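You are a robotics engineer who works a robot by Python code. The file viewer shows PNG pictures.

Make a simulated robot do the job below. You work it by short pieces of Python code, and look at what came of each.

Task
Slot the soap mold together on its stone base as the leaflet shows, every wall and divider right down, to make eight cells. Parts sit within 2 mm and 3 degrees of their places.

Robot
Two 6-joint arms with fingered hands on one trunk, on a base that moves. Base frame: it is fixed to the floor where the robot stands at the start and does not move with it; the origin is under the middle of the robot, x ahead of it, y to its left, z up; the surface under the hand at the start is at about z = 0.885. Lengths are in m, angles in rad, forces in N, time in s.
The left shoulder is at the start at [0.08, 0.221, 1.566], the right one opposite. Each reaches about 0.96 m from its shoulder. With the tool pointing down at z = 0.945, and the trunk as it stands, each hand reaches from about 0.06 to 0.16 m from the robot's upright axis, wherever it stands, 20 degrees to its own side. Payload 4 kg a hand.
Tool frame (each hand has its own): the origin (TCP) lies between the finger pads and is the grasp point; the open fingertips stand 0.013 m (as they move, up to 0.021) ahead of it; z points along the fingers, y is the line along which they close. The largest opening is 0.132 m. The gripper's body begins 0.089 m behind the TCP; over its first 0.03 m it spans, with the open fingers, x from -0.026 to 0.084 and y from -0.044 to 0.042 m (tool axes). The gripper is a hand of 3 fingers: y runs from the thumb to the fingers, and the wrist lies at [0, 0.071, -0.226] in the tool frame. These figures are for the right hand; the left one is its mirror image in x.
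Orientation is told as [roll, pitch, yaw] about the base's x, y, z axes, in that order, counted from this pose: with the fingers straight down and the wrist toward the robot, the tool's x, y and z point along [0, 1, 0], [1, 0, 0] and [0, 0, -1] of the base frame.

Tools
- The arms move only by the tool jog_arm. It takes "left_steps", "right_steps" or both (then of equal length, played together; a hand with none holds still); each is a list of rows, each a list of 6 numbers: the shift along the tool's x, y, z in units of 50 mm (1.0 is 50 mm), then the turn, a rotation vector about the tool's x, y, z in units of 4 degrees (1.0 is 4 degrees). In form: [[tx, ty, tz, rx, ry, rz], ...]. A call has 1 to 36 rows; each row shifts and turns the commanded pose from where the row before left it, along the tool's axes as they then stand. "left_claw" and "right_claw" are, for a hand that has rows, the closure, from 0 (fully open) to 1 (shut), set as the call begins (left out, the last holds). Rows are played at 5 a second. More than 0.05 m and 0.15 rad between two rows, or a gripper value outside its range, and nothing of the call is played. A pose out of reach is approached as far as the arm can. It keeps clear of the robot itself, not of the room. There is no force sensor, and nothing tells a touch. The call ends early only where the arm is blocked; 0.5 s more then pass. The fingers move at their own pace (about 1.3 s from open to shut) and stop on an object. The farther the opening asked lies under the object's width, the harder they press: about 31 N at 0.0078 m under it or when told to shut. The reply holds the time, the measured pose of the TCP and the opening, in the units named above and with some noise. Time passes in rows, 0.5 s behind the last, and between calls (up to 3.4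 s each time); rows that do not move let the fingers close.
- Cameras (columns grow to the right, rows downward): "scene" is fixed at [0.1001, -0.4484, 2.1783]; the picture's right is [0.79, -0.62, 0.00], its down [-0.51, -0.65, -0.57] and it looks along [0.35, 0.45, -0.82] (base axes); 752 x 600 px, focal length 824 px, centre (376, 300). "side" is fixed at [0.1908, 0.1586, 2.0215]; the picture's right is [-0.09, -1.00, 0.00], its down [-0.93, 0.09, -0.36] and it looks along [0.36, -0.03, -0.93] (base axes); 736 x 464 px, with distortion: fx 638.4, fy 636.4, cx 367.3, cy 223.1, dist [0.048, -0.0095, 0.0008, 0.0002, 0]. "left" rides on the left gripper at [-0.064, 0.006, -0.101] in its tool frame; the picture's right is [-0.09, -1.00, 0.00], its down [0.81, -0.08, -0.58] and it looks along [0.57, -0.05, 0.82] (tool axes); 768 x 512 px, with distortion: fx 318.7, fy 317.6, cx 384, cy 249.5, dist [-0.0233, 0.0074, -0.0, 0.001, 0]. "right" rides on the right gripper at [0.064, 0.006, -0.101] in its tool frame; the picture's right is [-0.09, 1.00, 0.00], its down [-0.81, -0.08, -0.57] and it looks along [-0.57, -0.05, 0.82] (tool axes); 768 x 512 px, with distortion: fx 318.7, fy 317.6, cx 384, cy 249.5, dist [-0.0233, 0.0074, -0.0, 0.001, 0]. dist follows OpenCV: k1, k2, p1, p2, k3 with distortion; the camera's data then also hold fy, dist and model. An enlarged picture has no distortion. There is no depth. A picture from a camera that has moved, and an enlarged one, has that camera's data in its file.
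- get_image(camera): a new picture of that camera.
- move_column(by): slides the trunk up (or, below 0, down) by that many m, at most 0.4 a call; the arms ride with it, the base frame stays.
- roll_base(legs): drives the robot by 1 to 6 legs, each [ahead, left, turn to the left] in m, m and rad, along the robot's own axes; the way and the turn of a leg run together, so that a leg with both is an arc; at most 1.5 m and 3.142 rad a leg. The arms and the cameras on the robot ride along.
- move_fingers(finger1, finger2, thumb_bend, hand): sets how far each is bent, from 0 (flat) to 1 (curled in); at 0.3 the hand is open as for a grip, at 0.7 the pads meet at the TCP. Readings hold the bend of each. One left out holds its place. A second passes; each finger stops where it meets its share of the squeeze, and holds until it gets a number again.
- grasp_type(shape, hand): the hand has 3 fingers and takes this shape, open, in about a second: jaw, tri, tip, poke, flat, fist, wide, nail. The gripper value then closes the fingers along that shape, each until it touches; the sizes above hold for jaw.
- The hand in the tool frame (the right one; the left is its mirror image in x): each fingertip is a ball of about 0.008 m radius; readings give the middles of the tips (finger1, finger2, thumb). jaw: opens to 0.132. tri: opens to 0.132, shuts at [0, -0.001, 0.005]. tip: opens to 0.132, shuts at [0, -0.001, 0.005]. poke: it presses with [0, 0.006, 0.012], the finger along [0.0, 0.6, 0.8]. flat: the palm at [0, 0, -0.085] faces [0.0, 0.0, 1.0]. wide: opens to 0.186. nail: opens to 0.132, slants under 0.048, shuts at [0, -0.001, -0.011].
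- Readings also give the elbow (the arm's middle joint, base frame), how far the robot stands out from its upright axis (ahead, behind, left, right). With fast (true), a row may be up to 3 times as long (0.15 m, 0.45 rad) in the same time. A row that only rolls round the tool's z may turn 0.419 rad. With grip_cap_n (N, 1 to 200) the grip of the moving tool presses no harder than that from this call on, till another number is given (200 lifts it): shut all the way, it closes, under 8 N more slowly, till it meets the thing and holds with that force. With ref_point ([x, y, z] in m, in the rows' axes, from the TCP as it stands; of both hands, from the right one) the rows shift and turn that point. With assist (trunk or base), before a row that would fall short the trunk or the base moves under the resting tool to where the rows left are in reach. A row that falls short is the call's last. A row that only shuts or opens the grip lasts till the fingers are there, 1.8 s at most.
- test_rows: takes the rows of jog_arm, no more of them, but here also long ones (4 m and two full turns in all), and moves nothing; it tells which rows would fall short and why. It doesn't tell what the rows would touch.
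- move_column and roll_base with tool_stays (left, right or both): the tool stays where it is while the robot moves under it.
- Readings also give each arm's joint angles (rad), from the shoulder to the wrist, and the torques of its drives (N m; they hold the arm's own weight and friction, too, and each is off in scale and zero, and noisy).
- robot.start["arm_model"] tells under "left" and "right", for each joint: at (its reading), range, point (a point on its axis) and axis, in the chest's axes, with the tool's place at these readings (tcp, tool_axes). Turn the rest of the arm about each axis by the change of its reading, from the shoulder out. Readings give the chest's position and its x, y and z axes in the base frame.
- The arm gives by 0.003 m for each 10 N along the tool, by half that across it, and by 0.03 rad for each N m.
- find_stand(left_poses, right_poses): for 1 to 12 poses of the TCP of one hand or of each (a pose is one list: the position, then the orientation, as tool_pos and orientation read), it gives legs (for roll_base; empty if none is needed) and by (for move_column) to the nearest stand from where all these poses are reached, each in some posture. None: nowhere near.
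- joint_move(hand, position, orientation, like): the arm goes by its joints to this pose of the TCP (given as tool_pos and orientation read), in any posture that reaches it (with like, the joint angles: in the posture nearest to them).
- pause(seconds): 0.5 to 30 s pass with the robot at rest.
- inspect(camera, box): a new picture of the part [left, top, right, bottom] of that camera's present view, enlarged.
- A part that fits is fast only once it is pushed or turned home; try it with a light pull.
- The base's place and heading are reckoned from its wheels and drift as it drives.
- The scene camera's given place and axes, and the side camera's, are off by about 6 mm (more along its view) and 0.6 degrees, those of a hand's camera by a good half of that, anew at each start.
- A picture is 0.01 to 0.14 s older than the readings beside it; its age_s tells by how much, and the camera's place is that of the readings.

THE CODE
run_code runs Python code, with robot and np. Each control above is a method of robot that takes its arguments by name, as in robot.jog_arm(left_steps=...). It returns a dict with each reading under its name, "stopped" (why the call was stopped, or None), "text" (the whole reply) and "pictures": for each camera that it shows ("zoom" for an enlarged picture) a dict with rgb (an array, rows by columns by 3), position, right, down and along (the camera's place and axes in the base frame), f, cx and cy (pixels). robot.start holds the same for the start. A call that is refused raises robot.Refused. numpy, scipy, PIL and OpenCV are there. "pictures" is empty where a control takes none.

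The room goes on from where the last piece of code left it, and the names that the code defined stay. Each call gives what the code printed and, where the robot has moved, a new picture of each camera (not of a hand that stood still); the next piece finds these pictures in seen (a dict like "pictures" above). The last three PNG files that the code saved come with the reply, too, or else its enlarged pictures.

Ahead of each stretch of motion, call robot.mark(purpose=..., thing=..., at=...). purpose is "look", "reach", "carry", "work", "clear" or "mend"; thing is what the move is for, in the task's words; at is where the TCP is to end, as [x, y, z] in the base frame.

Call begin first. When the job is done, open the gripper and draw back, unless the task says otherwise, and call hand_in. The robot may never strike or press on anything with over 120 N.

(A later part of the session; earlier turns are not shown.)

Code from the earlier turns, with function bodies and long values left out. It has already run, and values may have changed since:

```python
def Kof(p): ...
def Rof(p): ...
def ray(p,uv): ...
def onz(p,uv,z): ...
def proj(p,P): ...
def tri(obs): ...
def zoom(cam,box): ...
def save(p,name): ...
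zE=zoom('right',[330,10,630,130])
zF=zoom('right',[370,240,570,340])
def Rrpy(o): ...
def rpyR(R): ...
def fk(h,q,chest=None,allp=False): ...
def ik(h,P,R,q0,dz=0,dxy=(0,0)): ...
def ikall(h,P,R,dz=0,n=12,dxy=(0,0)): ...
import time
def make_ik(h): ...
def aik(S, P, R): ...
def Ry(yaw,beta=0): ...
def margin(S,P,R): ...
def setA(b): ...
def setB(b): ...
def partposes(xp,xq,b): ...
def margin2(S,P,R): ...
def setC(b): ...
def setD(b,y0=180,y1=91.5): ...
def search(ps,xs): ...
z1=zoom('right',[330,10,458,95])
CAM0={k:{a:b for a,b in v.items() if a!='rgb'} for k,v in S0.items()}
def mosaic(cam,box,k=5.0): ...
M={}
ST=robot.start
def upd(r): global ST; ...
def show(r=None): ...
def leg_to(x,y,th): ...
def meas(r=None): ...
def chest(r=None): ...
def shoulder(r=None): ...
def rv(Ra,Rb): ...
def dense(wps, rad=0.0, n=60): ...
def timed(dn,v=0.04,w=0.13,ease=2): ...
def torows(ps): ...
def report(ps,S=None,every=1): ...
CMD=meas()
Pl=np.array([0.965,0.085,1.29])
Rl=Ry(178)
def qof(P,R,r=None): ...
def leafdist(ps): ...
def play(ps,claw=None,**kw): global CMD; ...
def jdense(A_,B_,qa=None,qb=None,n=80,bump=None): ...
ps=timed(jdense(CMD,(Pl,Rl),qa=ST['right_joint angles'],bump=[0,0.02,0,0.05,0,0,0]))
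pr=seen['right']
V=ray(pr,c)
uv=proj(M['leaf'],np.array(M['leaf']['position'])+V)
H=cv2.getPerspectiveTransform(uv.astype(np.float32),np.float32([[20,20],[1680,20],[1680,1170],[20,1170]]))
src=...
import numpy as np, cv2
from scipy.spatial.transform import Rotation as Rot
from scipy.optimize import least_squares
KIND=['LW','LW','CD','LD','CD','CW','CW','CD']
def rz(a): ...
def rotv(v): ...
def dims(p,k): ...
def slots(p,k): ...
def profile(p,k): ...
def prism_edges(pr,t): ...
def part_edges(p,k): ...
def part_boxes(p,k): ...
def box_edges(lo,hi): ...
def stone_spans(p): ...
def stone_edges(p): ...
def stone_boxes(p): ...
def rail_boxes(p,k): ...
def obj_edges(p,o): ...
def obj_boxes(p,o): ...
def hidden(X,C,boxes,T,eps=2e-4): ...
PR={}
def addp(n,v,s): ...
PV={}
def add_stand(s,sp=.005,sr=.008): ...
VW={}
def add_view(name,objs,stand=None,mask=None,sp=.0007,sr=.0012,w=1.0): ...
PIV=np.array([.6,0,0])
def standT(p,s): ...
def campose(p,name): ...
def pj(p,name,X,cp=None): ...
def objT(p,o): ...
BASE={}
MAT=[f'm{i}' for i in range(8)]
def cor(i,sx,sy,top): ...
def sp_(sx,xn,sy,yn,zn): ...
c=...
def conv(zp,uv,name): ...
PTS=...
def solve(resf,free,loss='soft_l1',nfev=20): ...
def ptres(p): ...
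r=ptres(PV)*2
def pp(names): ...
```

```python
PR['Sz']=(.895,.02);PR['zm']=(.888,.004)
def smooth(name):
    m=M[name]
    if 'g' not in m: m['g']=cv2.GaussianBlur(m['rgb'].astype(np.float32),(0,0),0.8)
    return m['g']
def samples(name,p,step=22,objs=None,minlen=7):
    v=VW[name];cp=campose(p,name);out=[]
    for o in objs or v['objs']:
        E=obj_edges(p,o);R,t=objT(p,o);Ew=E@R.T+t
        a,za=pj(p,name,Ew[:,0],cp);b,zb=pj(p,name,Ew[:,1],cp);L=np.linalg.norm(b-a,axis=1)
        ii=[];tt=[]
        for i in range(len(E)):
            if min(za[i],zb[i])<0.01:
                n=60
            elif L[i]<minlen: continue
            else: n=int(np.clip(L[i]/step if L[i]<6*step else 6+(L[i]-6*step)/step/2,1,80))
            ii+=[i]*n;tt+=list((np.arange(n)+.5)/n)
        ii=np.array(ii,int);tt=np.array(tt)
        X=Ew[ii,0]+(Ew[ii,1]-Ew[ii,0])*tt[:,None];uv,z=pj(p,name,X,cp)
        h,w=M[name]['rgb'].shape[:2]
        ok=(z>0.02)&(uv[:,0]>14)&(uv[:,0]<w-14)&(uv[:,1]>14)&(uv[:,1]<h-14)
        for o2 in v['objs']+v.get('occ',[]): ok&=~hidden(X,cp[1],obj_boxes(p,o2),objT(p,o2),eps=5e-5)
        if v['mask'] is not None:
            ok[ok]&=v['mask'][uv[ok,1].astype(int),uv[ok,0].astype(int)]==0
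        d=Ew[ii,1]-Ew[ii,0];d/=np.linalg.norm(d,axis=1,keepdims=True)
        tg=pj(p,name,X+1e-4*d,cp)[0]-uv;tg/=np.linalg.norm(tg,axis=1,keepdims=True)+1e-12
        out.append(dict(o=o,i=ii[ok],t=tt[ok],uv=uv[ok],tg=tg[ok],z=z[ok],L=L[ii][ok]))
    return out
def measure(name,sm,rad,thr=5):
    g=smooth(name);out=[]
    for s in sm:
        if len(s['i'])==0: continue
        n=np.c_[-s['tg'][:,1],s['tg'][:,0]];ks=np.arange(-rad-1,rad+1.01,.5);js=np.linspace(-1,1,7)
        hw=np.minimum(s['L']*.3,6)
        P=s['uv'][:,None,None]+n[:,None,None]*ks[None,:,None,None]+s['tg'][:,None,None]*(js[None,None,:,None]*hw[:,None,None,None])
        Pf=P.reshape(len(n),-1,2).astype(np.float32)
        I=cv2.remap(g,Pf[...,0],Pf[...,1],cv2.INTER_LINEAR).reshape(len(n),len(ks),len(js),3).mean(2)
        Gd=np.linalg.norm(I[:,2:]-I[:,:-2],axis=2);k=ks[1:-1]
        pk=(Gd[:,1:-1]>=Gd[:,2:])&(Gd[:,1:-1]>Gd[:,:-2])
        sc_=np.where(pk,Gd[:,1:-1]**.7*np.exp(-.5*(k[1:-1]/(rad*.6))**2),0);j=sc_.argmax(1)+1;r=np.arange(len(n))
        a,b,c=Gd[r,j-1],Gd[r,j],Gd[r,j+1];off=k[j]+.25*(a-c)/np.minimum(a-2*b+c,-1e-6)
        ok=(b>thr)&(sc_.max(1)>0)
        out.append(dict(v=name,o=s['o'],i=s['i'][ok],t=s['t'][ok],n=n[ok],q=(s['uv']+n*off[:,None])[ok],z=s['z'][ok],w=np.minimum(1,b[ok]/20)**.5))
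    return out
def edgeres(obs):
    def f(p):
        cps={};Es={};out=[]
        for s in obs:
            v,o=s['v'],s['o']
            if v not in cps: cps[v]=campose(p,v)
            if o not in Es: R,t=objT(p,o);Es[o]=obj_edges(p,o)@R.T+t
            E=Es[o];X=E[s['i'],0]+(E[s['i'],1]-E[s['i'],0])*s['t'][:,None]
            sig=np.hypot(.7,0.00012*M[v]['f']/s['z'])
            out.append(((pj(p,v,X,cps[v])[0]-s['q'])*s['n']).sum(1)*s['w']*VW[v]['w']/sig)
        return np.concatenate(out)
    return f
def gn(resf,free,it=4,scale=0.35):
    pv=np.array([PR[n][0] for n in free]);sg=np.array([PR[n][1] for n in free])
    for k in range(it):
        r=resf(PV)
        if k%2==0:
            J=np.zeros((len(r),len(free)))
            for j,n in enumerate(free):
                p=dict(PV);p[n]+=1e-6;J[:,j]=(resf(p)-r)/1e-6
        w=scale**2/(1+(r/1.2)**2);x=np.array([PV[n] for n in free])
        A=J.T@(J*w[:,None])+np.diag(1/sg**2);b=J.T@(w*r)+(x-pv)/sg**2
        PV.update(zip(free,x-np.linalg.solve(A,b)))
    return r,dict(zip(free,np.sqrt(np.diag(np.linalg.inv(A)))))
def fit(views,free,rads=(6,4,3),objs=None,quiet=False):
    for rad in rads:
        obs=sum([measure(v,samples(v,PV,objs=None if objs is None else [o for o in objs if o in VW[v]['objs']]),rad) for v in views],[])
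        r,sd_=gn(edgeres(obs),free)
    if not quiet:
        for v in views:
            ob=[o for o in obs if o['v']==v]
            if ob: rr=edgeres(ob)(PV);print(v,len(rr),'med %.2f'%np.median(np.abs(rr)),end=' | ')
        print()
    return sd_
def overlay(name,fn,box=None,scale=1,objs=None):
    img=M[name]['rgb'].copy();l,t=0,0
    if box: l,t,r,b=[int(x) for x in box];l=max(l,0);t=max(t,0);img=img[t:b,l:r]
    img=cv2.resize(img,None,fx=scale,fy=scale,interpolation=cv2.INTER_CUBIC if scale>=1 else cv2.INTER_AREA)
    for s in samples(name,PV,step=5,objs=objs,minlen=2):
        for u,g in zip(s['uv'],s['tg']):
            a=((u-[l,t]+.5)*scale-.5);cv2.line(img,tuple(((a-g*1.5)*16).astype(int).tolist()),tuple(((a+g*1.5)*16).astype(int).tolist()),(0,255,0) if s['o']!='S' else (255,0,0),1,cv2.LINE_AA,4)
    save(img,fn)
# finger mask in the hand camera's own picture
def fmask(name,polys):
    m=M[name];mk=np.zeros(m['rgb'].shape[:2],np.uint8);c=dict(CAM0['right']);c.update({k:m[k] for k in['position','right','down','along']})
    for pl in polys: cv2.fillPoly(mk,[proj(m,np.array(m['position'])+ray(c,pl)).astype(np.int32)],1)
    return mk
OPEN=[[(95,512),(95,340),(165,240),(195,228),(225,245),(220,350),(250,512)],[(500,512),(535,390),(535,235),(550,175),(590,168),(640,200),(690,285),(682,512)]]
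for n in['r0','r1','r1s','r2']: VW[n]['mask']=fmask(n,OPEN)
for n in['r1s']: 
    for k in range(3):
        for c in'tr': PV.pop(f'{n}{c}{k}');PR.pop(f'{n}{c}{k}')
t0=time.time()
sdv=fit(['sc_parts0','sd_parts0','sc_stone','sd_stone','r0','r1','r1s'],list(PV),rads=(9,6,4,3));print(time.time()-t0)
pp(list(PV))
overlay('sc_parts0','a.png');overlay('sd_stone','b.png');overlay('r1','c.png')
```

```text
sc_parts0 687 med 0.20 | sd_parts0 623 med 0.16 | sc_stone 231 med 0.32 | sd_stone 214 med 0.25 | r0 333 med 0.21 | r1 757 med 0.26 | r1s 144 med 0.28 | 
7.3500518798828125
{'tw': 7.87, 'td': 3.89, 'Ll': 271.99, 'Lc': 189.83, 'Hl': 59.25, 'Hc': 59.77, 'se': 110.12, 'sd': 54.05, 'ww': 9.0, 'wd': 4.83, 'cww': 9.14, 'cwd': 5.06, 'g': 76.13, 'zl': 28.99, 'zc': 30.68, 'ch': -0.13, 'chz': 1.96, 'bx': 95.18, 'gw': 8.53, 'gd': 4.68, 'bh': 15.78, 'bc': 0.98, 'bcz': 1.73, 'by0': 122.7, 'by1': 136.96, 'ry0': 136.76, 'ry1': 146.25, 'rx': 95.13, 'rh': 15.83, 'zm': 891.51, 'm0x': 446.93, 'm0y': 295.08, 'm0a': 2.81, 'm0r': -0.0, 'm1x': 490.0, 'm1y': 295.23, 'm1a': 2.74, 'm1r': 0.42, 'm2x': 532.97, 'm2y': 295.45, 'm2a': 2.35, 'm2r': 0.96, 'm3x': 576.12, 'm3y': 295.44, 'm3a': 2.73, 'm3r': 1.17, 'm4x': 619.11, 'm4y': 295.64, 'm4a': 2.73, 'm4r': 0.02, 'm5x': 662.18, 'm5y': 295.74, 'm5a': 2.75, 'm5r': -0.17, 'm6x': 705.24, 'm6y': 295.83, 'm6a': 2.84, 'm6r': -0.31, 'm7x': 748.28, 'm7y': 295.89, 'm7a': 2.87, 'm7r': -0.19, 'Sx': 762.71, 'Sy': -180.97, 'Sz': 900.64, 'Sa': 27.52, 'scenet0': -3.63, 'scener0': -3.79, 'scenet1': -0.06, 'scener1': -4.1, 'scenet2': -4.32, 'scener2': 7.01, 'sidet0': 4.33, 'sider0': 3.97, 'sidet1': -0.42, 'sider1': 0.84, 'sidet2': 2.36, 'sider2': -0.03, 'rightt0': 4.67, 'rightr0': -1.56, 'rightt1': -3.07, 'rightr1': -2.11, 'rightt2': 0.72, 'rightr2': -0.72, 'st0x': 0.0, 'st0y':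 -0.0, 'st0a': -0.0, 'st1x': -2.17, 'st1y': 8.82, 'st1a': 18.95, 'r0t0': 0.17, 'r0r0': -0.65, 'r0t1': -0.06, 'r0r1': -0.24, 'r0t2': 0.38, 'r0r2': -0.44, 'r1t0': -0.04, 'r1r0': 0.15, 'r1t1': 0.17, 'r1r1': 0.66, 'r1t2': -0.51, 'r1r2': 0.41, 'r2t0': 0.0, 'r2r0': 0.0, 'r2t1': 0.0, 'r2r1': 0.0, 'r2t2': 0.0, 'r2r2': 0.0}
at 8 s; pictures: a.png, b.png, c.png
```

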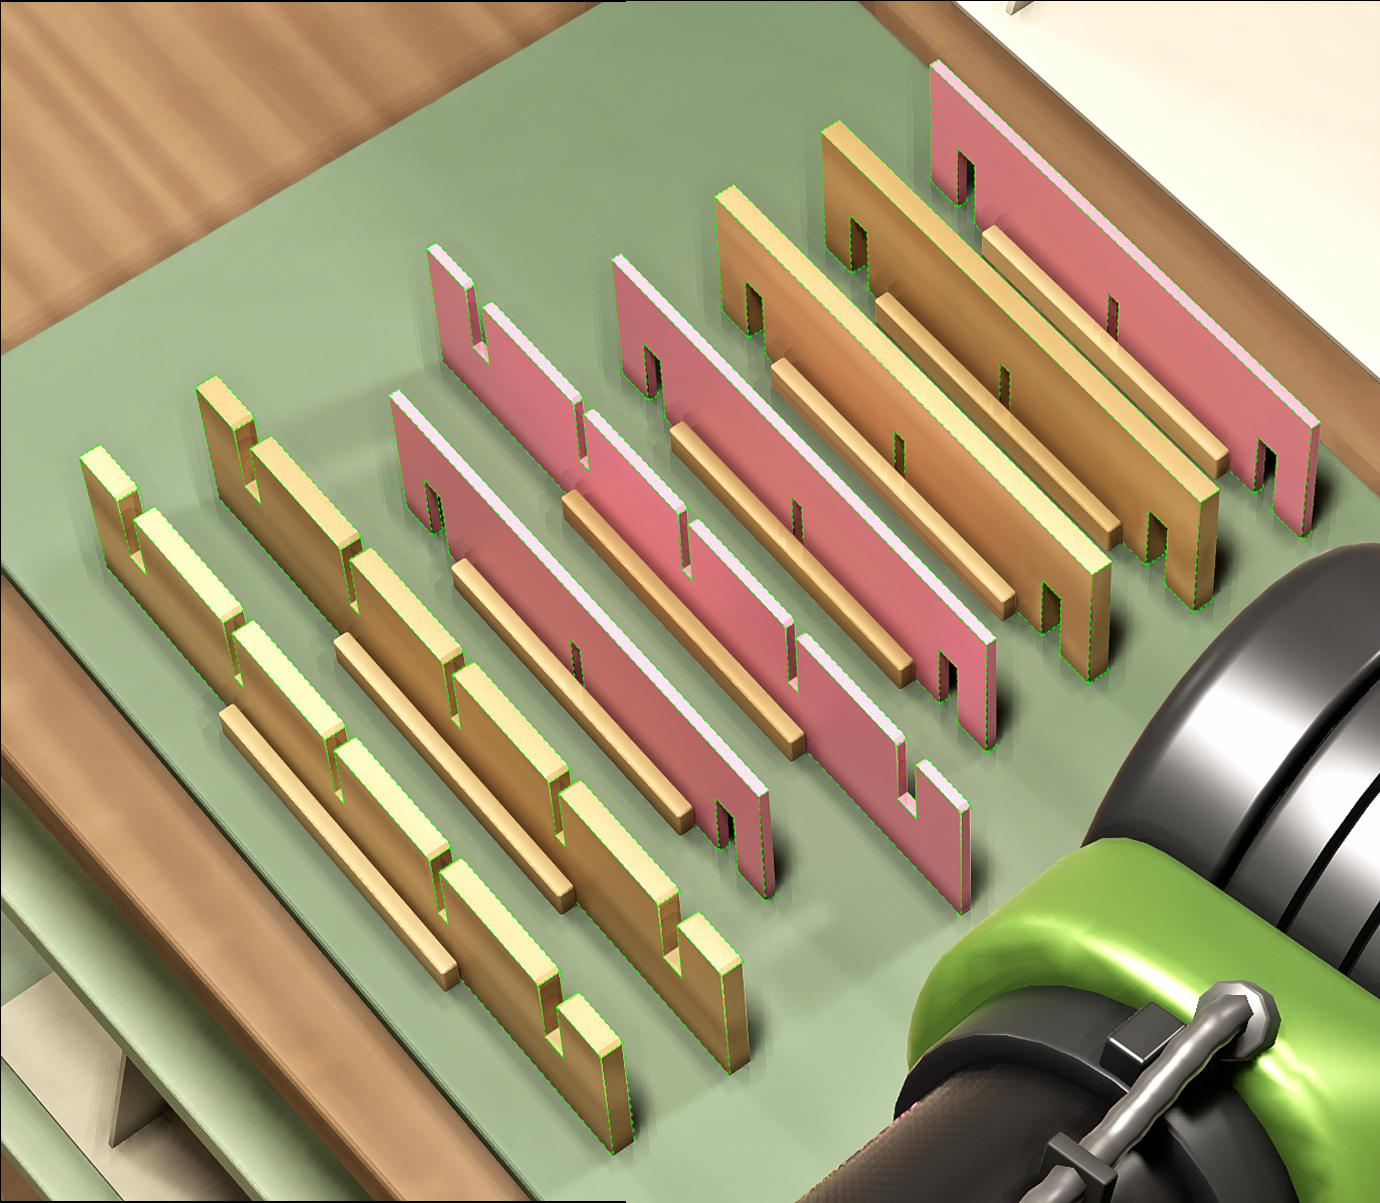

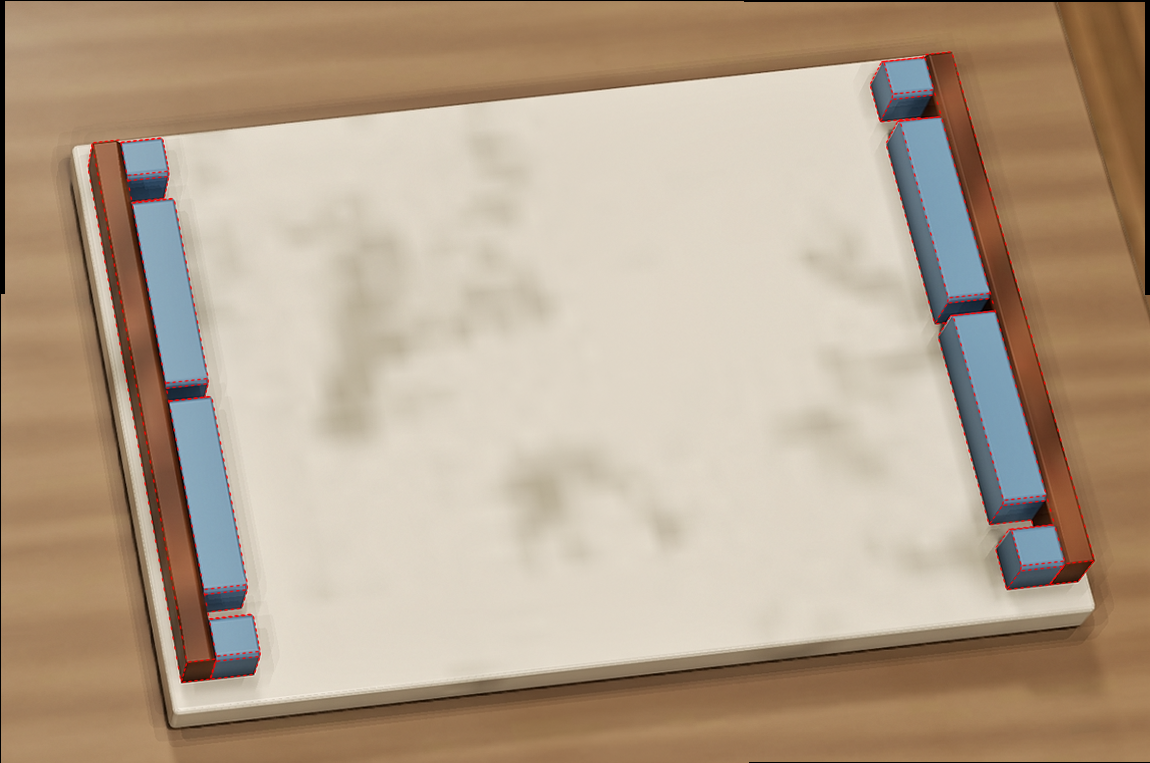

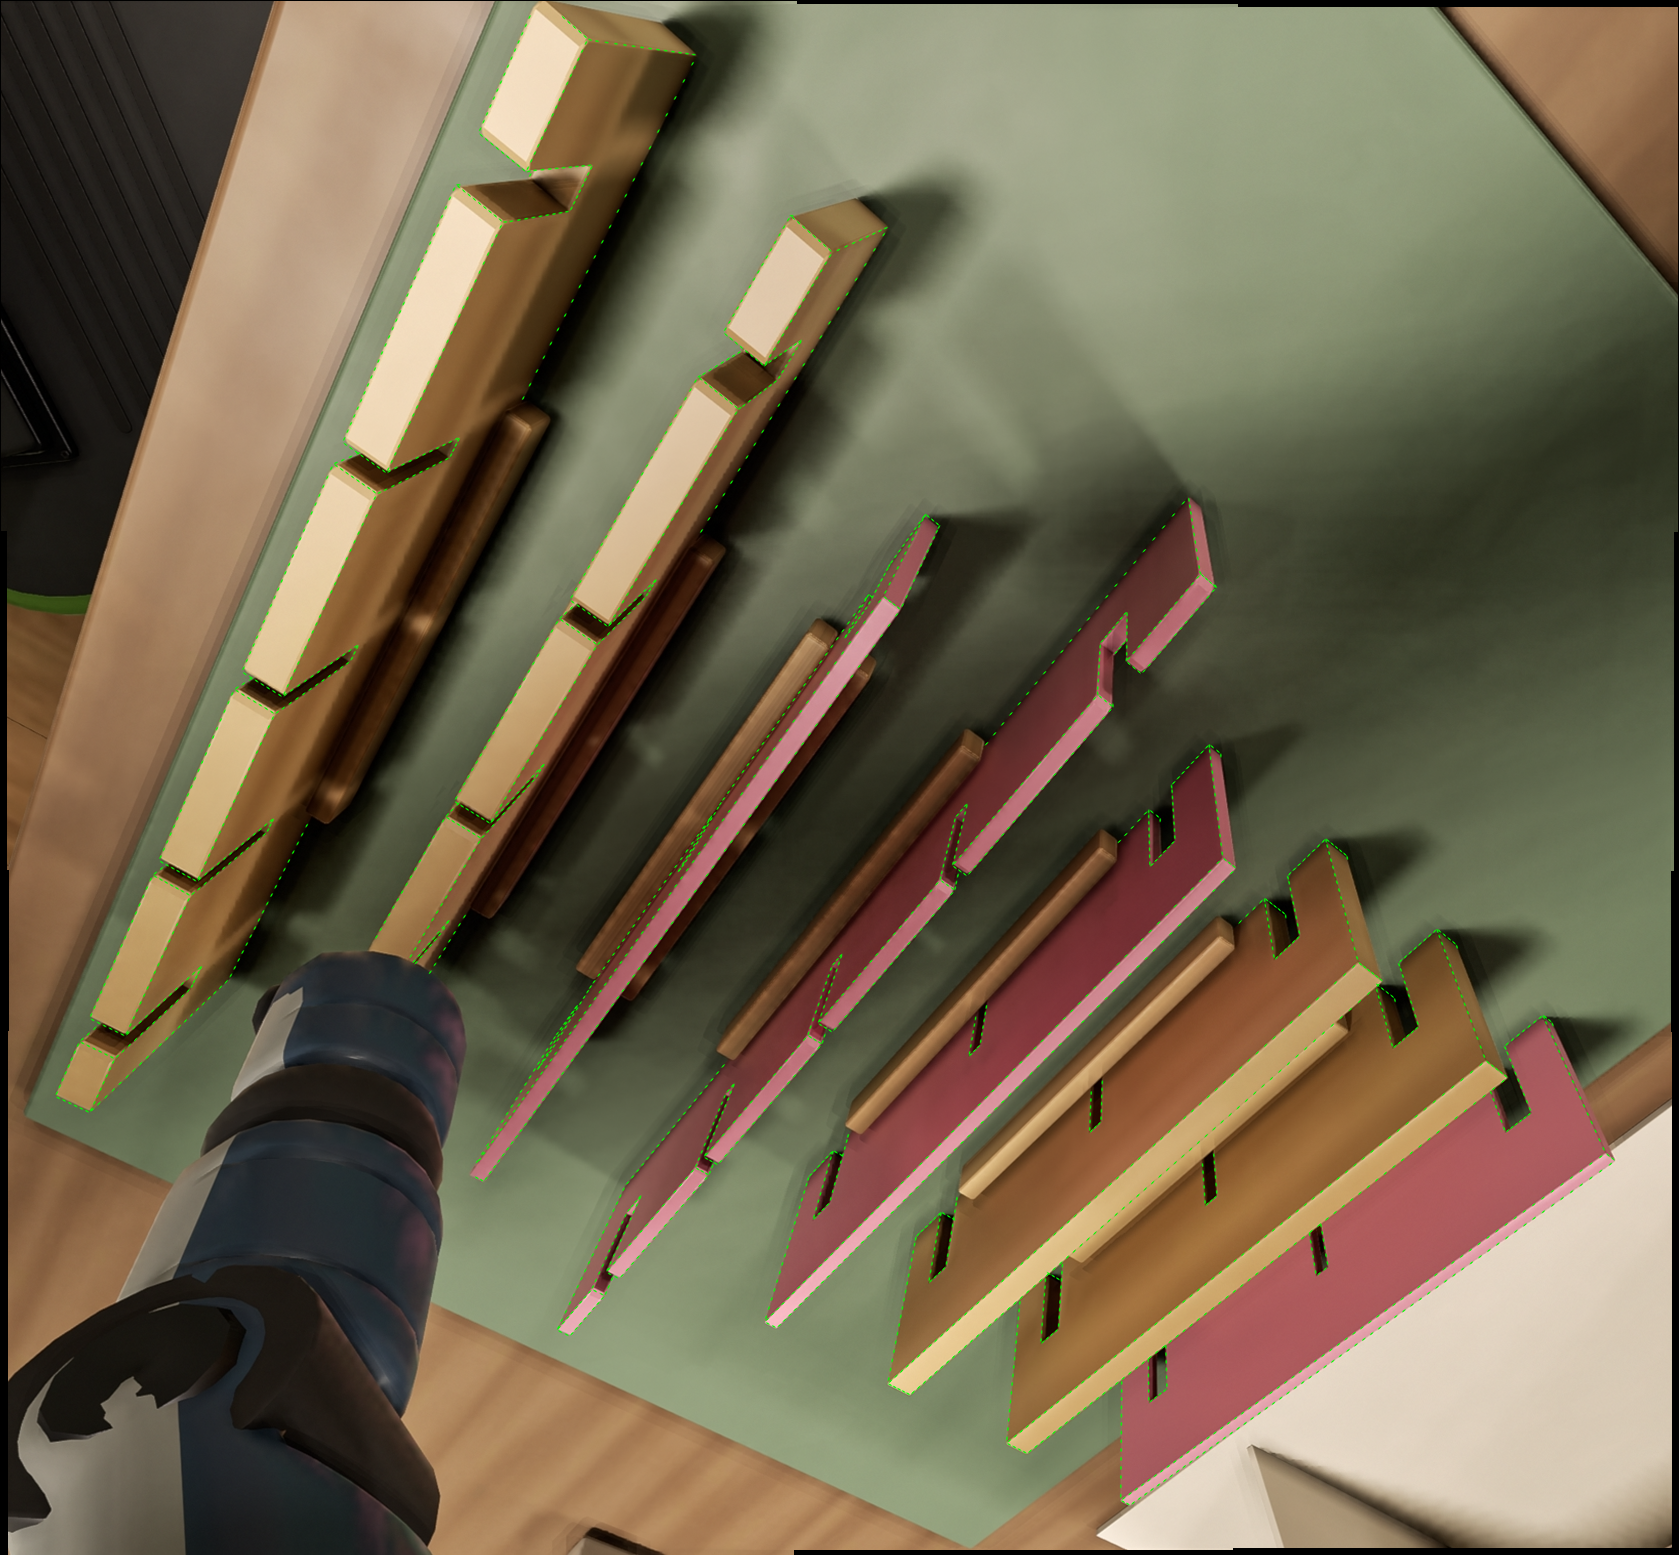

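```python
def setp(n,v,s): PR[n]=(v,s);PV[n]=v
setp('ch',.0013,.0002);setp('chz',.002,.0003);setp('Hl',.06,.0001);setp('Hc',.06,.0001);setp('bc',.0013,.0003)
ALLV=['sc_parts0','sd_parts0','sc_stone','sd_stone','r0','r1','r1s']
fit(ALLV,list(PV),rads=(3,2.5))
fit(['r2'],[f'r2{c}{k}' for c in'tr' for k in range(3)],rads=(14,9,5))
ALLV.append('r2');sdv=fit(ALLV,list(PV),rads=(3,2.5))
pp(list(PV))
overlay('r1','a.png',box=(330,0,900,520),scale=2.2);overlay('r2','b.png');overlay('r0','c.png',box=(100,120,950,480),scale=2)
```

```text
sc_parts0 728 med 0.27 | sd_parts0 700 med 0.14 | sc_stone 232 med 0.22 | sd_stone 188 med 0.23 | r0 323 med 0.23 | r1 859 med 0.22 | r1s 143 med 0.36 | 
r2 353 med 1.45 | 
sc_parts0 730 med 0.27 | sd_parts0 700 med 0.14 | sc_stone 232 med 0.22 | sd_stone 189 med 0.25 | r0 323 med 0.24 | r1 864 med 0.23 | r1s 143 med 0.34 | r2 283 med 0.79 | 
{'tw': 7.8, 'td': 3.85, 'Ll': 272.15, 'Lc': 189.94, 'Hl': 60.01, 'Hc': 59.97, 'se': 110.11, 'sd': 54.02, 'ww': 8.82, 'wd': 4.69, 'cww': 9.02, 'cwd': 5.05, 'g': 76.09, 'zl': 29.43, 'zc': 30.78, 'ch': 1.41, 'chz': 1.54, 'bx': 95.13, 'gw': 8.5, 'gd': 4.62, 'bh': 15.77, 'bc': 1.0, 'bcz': 1.74, 'by0': 122.61, 'by1': 136.74, 'ry0': 136.66, 'ry1': 146.15, 'rx': 95.08, 'rh': 15.82, 'zm': 891.52, 'm0x': 446.82, 'm0y': 295.88, 'm0a': 2.47, 'm0r': 0.31, 'm1x': 489.89, 'm1y': 296.0, 'm1a': 2.55, 'm1r': -0.6, 'm2x': 532.88, 'm2y': 296.08, 'm2a': 2.36, 'm2r': 0.54, 'm3x': 575.99, 'm3y': 296.19, 'm3a': 2.5, 'm3r': -1.25, 'm4x': 619.02, 'm4y': 296.37, 'm4a': 2.6, 'm4r': -0.8, 'm5x': 662.05, 'm5y': 296.47, 'm5a': 2.55, 'm5r': -0.69, 'm6x': 705.07, 'm6y': 296.53, 'm6a': 2.39, 'm6r': -0.63, 'm7x': 748.11, 'm7y': 296.61, 'm7a': 2.49, 'm7r': -0.85, 'Sx': 762.38, 'Sy': -180.07, 'Sz': 900.77, 'Sa': 27.42, 'scenet0': -2.59, 'scener0':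 -2.62, 'scenet1': 1.37, 'scener1': -5.08, 'scenet2': -2.98, 'scener2': 7.05, 'sidet0': 3.87, 'sider0': 3.0, 'sidet1': -1.42, 'sider1': 0.6, 'sidet2': 2.49, 'sider2': 0.07, 'rightt0': 4.37, 'rightr0': -1.19, 'rightt1': -3.45, 'rightr1': -2.19, 'rightt2': 0.09, 'rightr2': -0.74, 'st0x': 0.0, 'st0y': -0.0, 'st0a': -0.0, 'st1x': -2.01, 'st1y': 9.22, 'st1a': 18.1, 'r0t0': 0.15, 'r0r0': -0.7, 'r0t1': -0.07, 'r0r1': -0.2, 'r0t2': 0.1, 'r0r2': -0.44, 'r1t0': -0.05, 'r1r0': 0.18, 'r1t1': 0.2, 'r1r1': 0.4, 'r1t2': -0.51, 'r1r2': 0.94, 'r2t0': 0.01, 'r2r0': -0.25, 'r2t1': -0.02, 'r2r1': -0.16, 'r2t2': 0.3, 'r2r2': -0.53}
at 8 s; pictures: a.png, b.png, c.png
```

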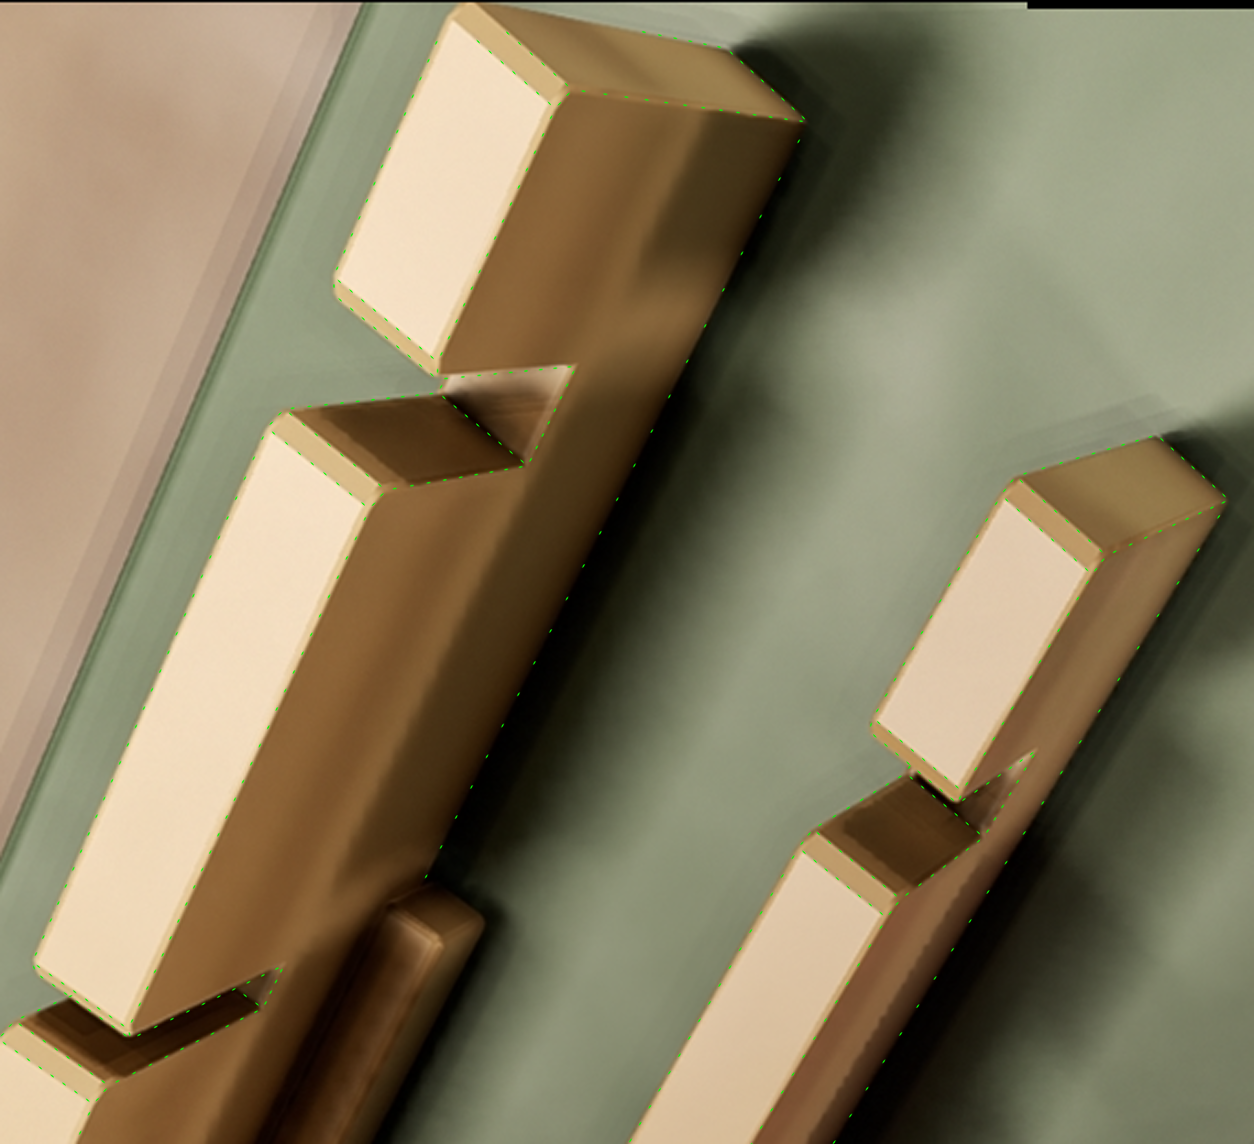

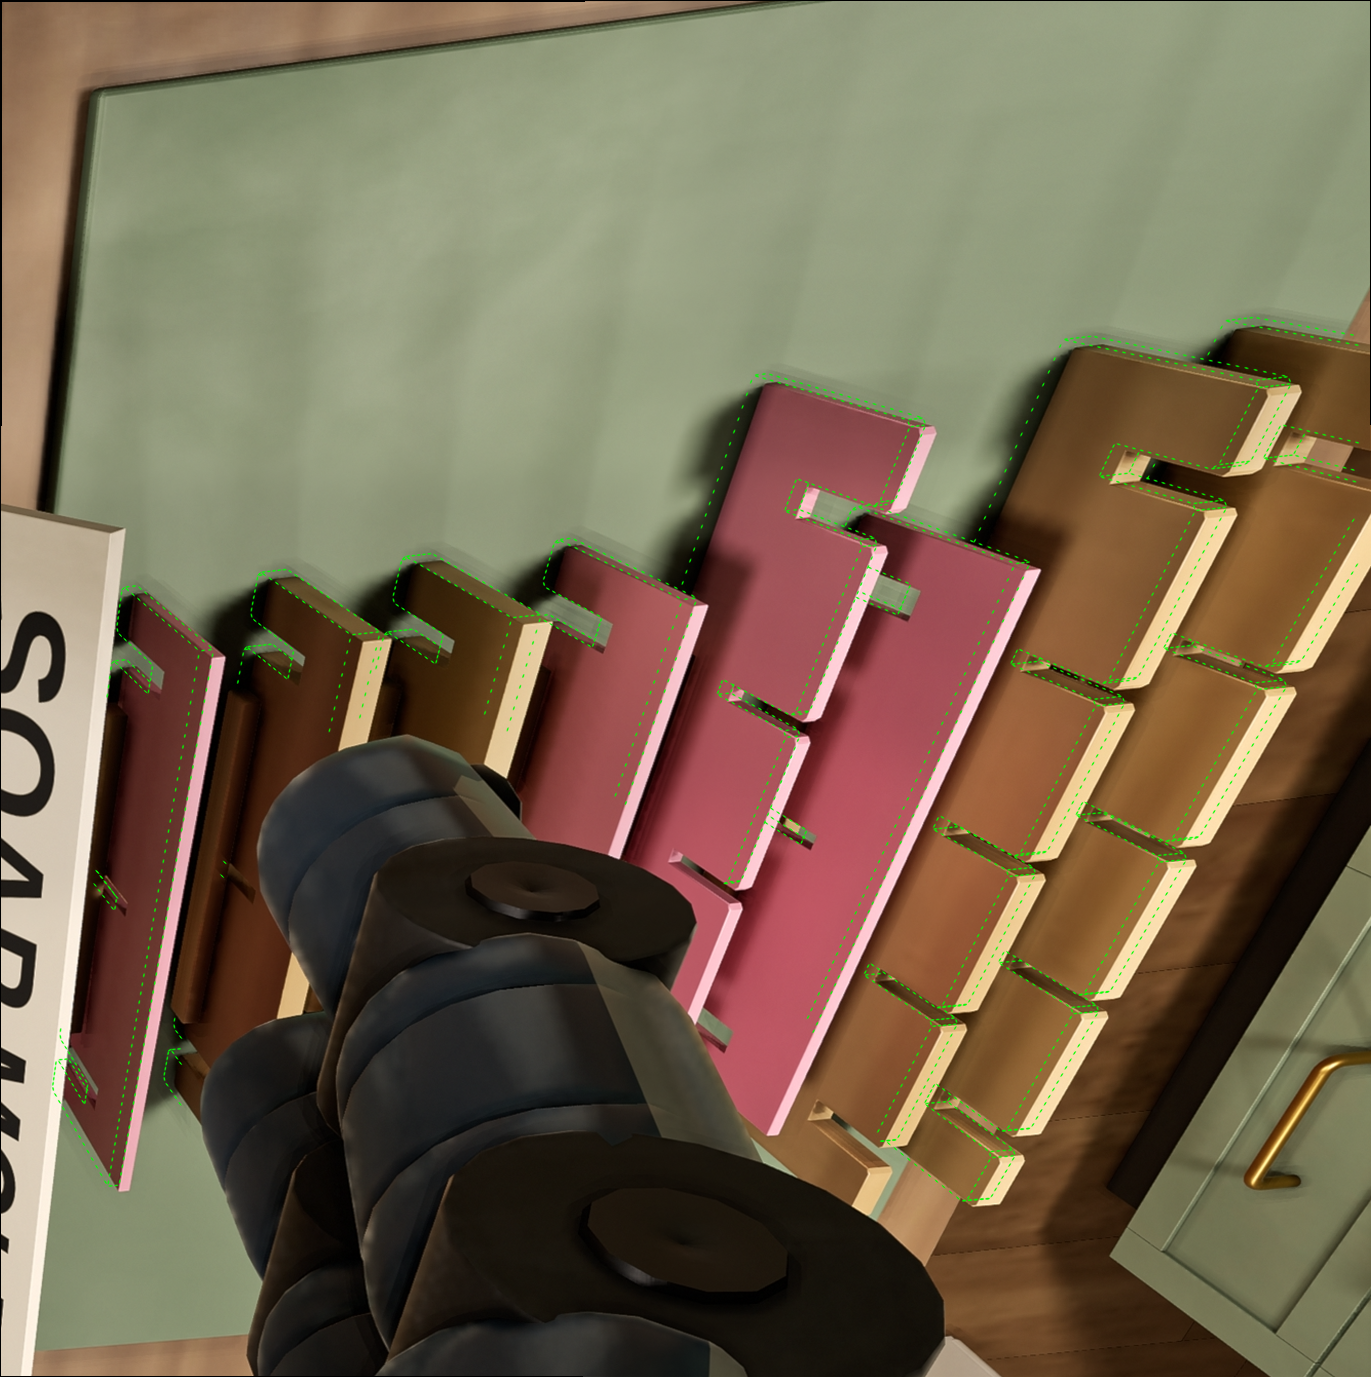

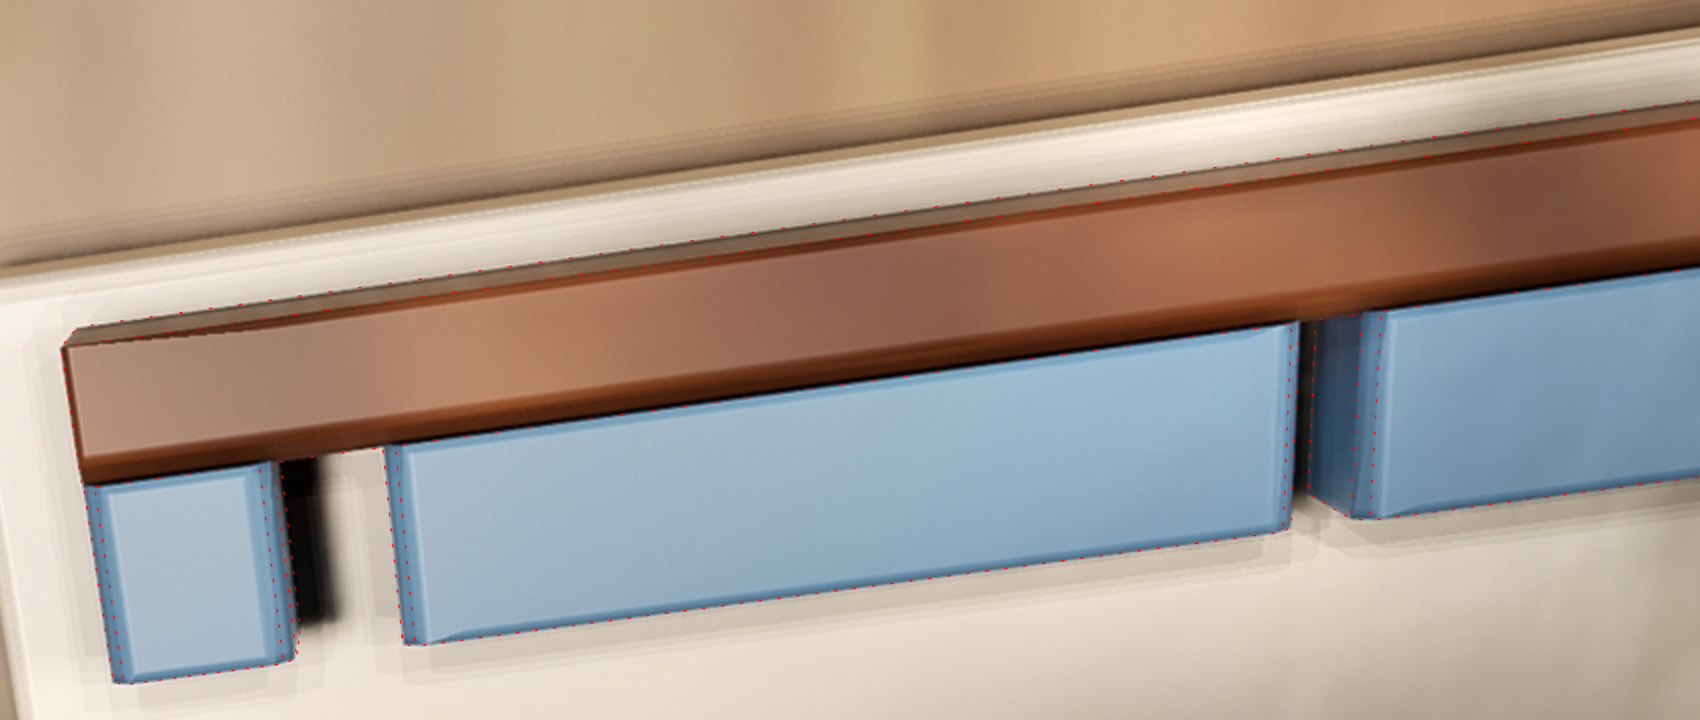

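```python
def grad(name):
    m=M[name]
    if 'gx' not in m:
        g=cv2.GaussianBlur(m['rgb'].astype(np.float32),(0,0),1.5)
        m['gx']=cv2.Sobel(g,cv2.CV_32F,1,0)/8;m['gy']=cv2.Sobel(g,cv2.CV_32F,0,1)/8
    return m['gx'],m['gy']
def score(name,uv,n):
    gx,gy=grad(name);h,w=gx.shape[:2]
    u=np.clip(np.round(uv[:,0]).astype(int),0,w-1);v=np.clip(np.round(uv[:,1]).astype(int),0,h-1)
    return np.sqrt(np.minimum(np.linalg.norm(gx[v,u]*n[:,:1]+gy[v,u]*n[:,1:],axis=1),15)).sum()
def coarse(views,free,span,objs=None,n=1500,seed=0):
    # random search + shrink over a few pose parameters, linearised
    rg=np.random.default_rng(seed);D=[]
    for v in views:
        for s in samples(v,PV,step=14,objs=None if objs is None else [o for o in objs if o in VW[v]['objs']]):
            if not len(s['i']): continue
            def P(p):
                R,t=objT(p,s['o']);E=obj_edges(p,s['o'])@R.T+t
                return pj(p,v,E[s['i'],0]+(E[s['i'],1]-E[s['i'],0])*s['t'][:,None])[0]
            J=[]
            for k in free:
                p=dict(PV);p[k]+=1e-5;J.append((P(p)-s['uv'])/1e-5)
            D.append((v,s['uv'],np.c_[-s['tg'][:,1],s['tg'][:,0]],np.array(J)))
    DD={}
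    for v in views:
        d=[x for x in D if x[0]==v]
        if d: DD[v]=(np.concatenate([x[1] for x in d]),np.concatenate([x[2] for x in d]),np.concatenate([x[3] for x in d],1))
    def sc(x): return sum(score(v,uv+np.tensordot(x,J,1),nn) for v,(uv,nn,J) in DD.items())
    span=np.array(span,float);X=np.r_[np.zeros((1,len(free))),rg.uniform(-1,1,(n,len(free)))*span];Sx=np.array([sc(x) for x in X]);s0=Sx[0]
    for sh in(.25,.12,.06,.03):
        top=np.argsort(-Sx)[:12];X2=np.repeat(X[top],40,0);X2=X2+rg.normal(size=X2.shape)*span*sh
        X=np.r_[X[top],X2];Sx=np.r_[Sx[top],[sc(x) for x in X2]]
    b=X[Sx.argmax()];N=sum(len(d[0]) for d in DD.values())
    for k,x in zip(free,b): PV[k]+=x
    print('coarse',(b*1e3).round(1),'score %.2f -> %.2f'%(s0/N,Sx.max()/N),N)
def vp(n,cs='tr'): return [f'{n}{c}{k}' for c in cs for k in range(3)]
coarse(['r2'],vp('r2','t'),[.008]*3)
sv={k:PR[k] for k in vp('r2')}
for k in sv: PR[k]=(0,.01)
fit(['r2'],vp('r2'),rads=(5,3));pp(vp('r2'));PR.update(sv)
sdv=fit(ALLV,list(PV),rads=(3,2.5,2.5))
pp(list(PV))
```

```text
coarse [ 3.8 -2.5 -0.3] score 2.02 -> 3.59 859
r2 586 med 0.44 | 
{'r2t0': 3.41, 'r2t1': -1.83, 'r2t2': 1.17, 'r2r0': -2.08, 'r2r1': -1.18, 'r2r2': -0.72}
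sc_parts0 731 med 0.25 | sd_parts0 699 med 0.13 | sc_stone 271 med 0.15 | sd_stone 223 med 0.23 | r0 382 med 0.22 | r1 862 med 0.22 | r1s 172 med 0.25 | r2 582 med 0.43 | 
{'tw': 7.82, 'td': 3.86, 'Ll': 271.94, 'Lc': 189.88, 'Hl': 59.98, 'Hc': 59.97, 'se': 110.08, 'sd': 54.04, 'ww': 8.91, 'wd': 4.77, 'cww': 9.03, 'cwd': 5.07, 'g': 76.07, 'zl': 29.48, 'zc': 30.78, 'ch': 1.36, 'chz': 1.53, 'bx': 95.09, 'gw': 8.51, 'gd': 4.63, 'bh': 15.84, 'bc': 0.99, 'bcz': 1.78, 'by0': 122.57, 'by1': 136.59, 'ry0': 136.6, 'ry1': 146.09, 'rx': 95.04, 'rh': 15.82, 'zm': 891.63, 'm0x': 445.55, 'm0y': 297.21, 'm0a': 2.58, 'm0r': 0.59, 'm1x': 488.59, 'm1y': 297.32, 'm1a': 2.72, 'm1r': 0.05, 'm2x': 531.59, 'm2y': 297.44, 'm2a': 2.5, 'm2r': 0.6, 'm3x': 574.66, 'm3y': 297.56, 'm3a': 2.62, 'm3r': -0.75, 'm4x': 617.67, 'm4y': 297.67, 'm4a': 2.52, 'm4r': -0.51, 'm5x': 660.68, 'm5y': 297.79, 'm5a': 2.55, 'm5r': -0.45, 'm6x': 703.7, 'm6y': 297.9, 'm6a': 2.6, 'm6r': -0.73, 'm7x': 746.71, 'm7y': 297.98, 'm7a': 2.68, 'm7r': -0.77, 'Sx': 761.04, 'Sy': -178.52, 'Sz': 900.81, 'Sa': 27.54, 'scenet0': -3.82, 'scener0': -2.55, 'scenet1': 1.22, 'scener1': -5.52, 'scenet2': -2.28, 'scener2': 7.07, 'sidet0': 2.62, 'sider0': 2.68, 'sidet1': -0.5, 'sider1': 0.57, 'sidet2': 2.28, 'sider2': -0.05, 'rightt0': 2.95, 'rightr0': -0.64, 'rightt1': -4.49, 'rightr1': -2.4, 'rightt2': -0.73, 'rightr2': -0.98, 'st0x': 0.0, 'st0y': -0.0, 'st0a': -0.0, 'st1x': -1.27, 'st1y': 10.28, 'st1a': 18.02, 'r0t0': 0.17, 'r0r0': -0.91, 'r0t1': -0.13, 'r0r1': -0.24, 'r0t2': 0.06, 'r0r2': -0.41, 'r1t0': -0.11, 'r1r0': 0.01, 'r1t1': 0.27, 'r1r1': 0.07, 'r1t2': -0.57, 'r1r2': 1.02, 'r2t0': 0.09, 'r2r0': -0.84, 'r2t1': -0.07, 'r2r1': -0.32, 'r2t2': 0.4, 'r2r2': -0.63}
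at 8 s; pictures: none, as the robot has not moved
```

```python
def partposes2(i,gx,b,off=0.027):
    R,t=objT(PV,f'm{i}');Rs,ts=objT(PV,'S');Rt=Ry(180,b);out=[]
    for dz in(0,.075): out.append((R@[0,off,.046+dz]+t,R@Rt))
    for dz in(0,.02,.06 if gx<.07 else .035): out.append((Rs@[gx,off,.046+dz]+ts,Rs@Rt))
    return out
for xs in [0.275,0.29]:
  for b in [0,-8,-12,-16]:
    res=[]
    for ys in np.arange(-0.40,-0.2,0.005):
        ps=partposes2(0,.076,b)+partposes2(1,-.076,b)+partposes2(3,0,b)
        for zs in np.arange(1.34,1.52,0.01):
            res.append((min(margin(np.array([xs,ys,zs]),P,R)[0] for P,R in ps),round(ys,3),round(zs,2)))
    print(xs,b,max(res))
```

```text
0.275 0 (np.float64(0.09572047378368209), np.float64(-0.295), np.float64(1.42))
0.275 -8 (np.float64(0.1473089389119946), np.float64(-0.32), np.float64(1.41))
0.275 -12 (np.float64(0.16911448391679107), np.float64(-0.33), np.float64(1.41))
0.275 -16 (np.float64(0.18235699417066664), np.float64(-0.34), np.float64(1.42))
0.29 0 (np.float64(0.10819014320817022), np.float64(-0.305), np.float64(1.4))
0.29 -8 (np.float64(0.16233863334346754), np.float64(-0.325), np.float64(1.41))
0.29 -12 (np.float64(0.17687064612227), np.float64(-0.33), np.float64(1.42))
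0.29 -16 (np.float64(0.1970362929312195), np.float64(-0.345), np.float64(1.42))
at 8 s; pictures: none, as the robot has not moved
```

```python
STAND=1
def w2o(P,R=None,s=None):
    Rs,ts=standT(PV,STAND if s is None else s);p=Rs.T@(np.array(P)-ts)
    return p if R is None else (p,Rs.T@R)
def o2w(P,R=None,s=None):
    Rs,ts=standT(PV,STAND if s is None else s);p=Rs@np.array(P)+ts
    return p if R is None else (p,Rs@R)
print(o2w(shoulder()))
d=w2o([0.283,-0.327,1.5])-w2o(o2w(shoulder()));b=ST['robot x, y, heading']
tgt=[b[0]+d[0],b[1]+d[1],b[2]];print(tgt,leg_to(*tgt))
robot.mark(purpose='reach',thing='first long wall',at=(meas()[0]+[d[0],d[1],0]).tolist())
r=upd(robot.roll_base(legs=[leg_to(*tgt)]));show()
dz=1.412-shoulder()[2]
robot.mark(purpose='reach',thing='first long wall',at=(meas()[0]+[0,0,dz]).tolist())
r=upd(robot.move_column(by=float(dz)));show();print(o2w(shoulder()))
```

```text
[ 0.2397 -0.1018  1.5661]
[np.float64(0.06376332381402636), np.float64(-0.22626601369093252), 0.769] [-0.12892572525036533, -0.18968501603701626, 0.0]
time_s 11.0
right_tool_pos [1.002, -0.1429, 1.2925]
right_orientation [-0.001, -0.004, 3.112]
right_finger_gap 0.1319
right_joint angles [0.497, 1.073, 0.0, 0.897, -0.199, -1.302, -2.847]
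right_joint torques [0.52, 23.28, 0.69, 8.55, 0.1, 0.27, -0.21]
robot x, y, heading [0.0645, -0.2306, 0.775]
chest position [0.0678, -0.2244, 1.5663]
time_s 13.6
right_tool_pos [1.0015, -0.1437, 1.1394]
right_orientation [-0.001, -0.002, 3.112]
right_finger_gap 0.1319
right_joint angles [0.497, 1.072, 0.0, 0.904, -0.199, -1.306, -2.847]
right_joint torques [0.44, 23.35, 0.66, 7.7, 0.05, 0.51, -0.11]
robot x, y, heading [0.0644, -0.2304, 0.775]
chest position [0.0689, -0.2257, 1.4116]
[ 0.2834 -0.3293  1.4115]
at 14 s; pictures: scene, right, left, side
```

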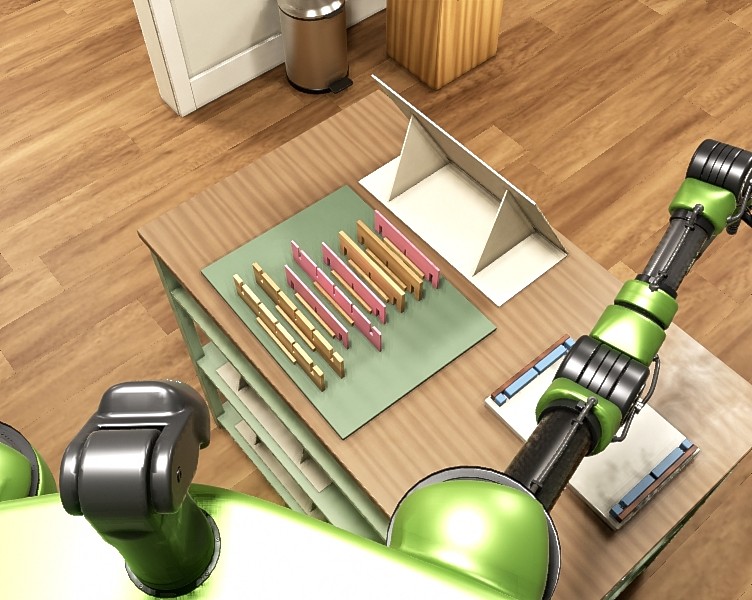

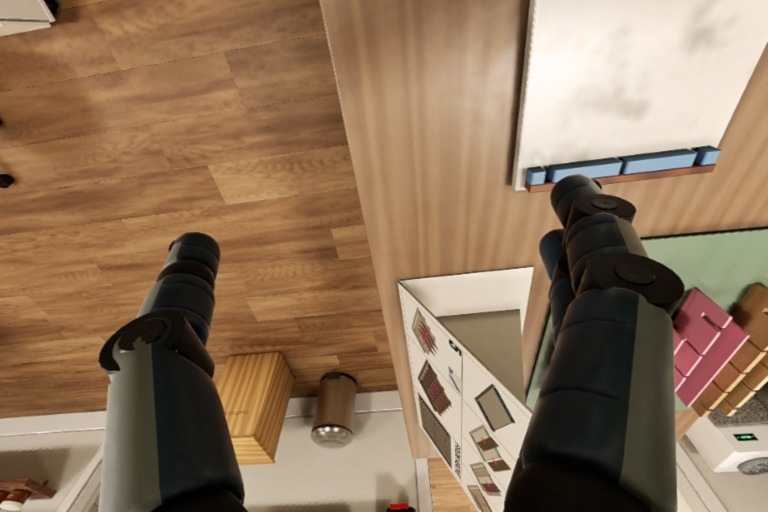

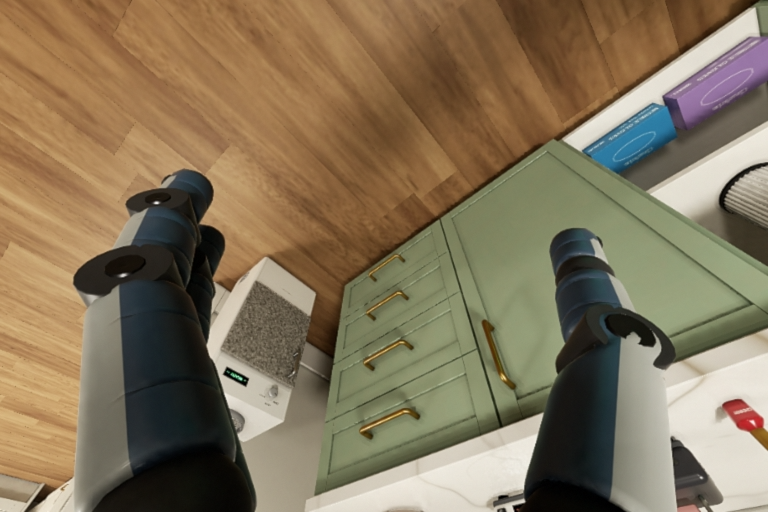

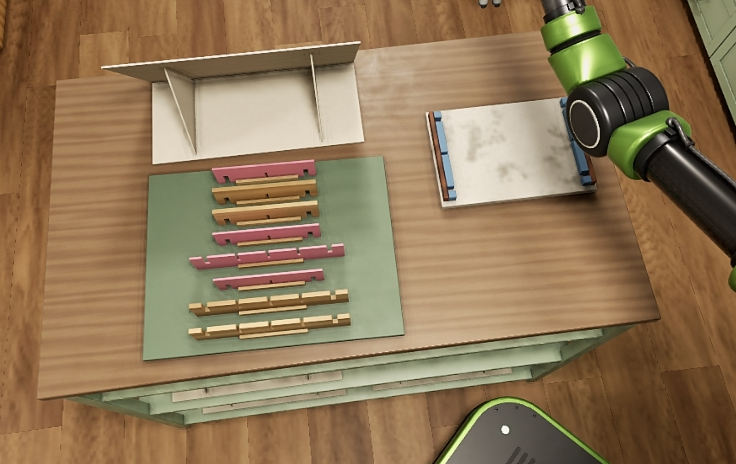

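```python
M['r3']=mosaic('right',[505,125,735,205],6);M['r3b']=mosaic('right',[660,270,768,425],6)
def new_stand(s):
    global STAND
    add_stand(s,.008,.01)
    for k in'xya': PR[f'st{s}{k}']=(PV[f'st{STAND}{k}'],PR[f'st{s}{k}'][1]);PV[f'st{s}{k}']=PV[f'st{STAND}{k}']
    STAND=s
def same(n,g):
    VW[n]['same']=g
    for k in vp(n): PV.pop(k);PR.pop(k)
new_stand(2)
add_view('r3',['S'],2,fmask('r3',OPEN));add_view('r3b',MAT,2,fmask('r3b',OPEN));same('r3b','r3')
coarse(['r3','r3b'],['st2x','st2y','st2a'],[.012,.012,.015],n=4000)
fit(['r3','r3b'],['st2x','st2y','st2a']+vp('r3'),rads=(5,3))
ALLV+=['r3','r3b'];sdv=fit(ALLV,list(PV),rads=(3,2.5))
pp(['st2x','st2y','st2a','zm','Sz']+vp('right')+vp('r3'))
overlay('r3','a.png');overlay('r3b','b.png')
```

```text
coarse [ 4.6 -0.7 -7.8] score 1.40 -> 2.76 775
r3 189 med 0.97 | r3b 212 med 1.01 | 
sc_parts0 729 med 0.27 | sd_parts0 700 med 0.13 | sc_stone 270 med 0.23 | sd_stone 223 med 0.26 | r0 383 med 0.21 | r1 863 med 0.22 | r1s 172 med 0.24 | r2 584 med 0.42 | r3 183 med 0.78 | r3b 204 med 0.81 | 
{'st2x': 2.66, 'st2y': 9.29, 'st2a': 10.17, 'zm': 891.38, 'Sz': 900.6, 'rightt0': 3.0, 'rightt1': -4.56, 'rightt2': -0.99, 'rightr0': -1.0, 'rightr1': -3.22, 'rightr2': -1.46, 'r3t0': 0.03, 'r3t1': -0.01, 'r3t2': 0.52, 'r3r0': 0.72, 'r3r1': -1.54, 'r3r2': -0.12}
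at 14 s; pictures: a.png, b.png
```

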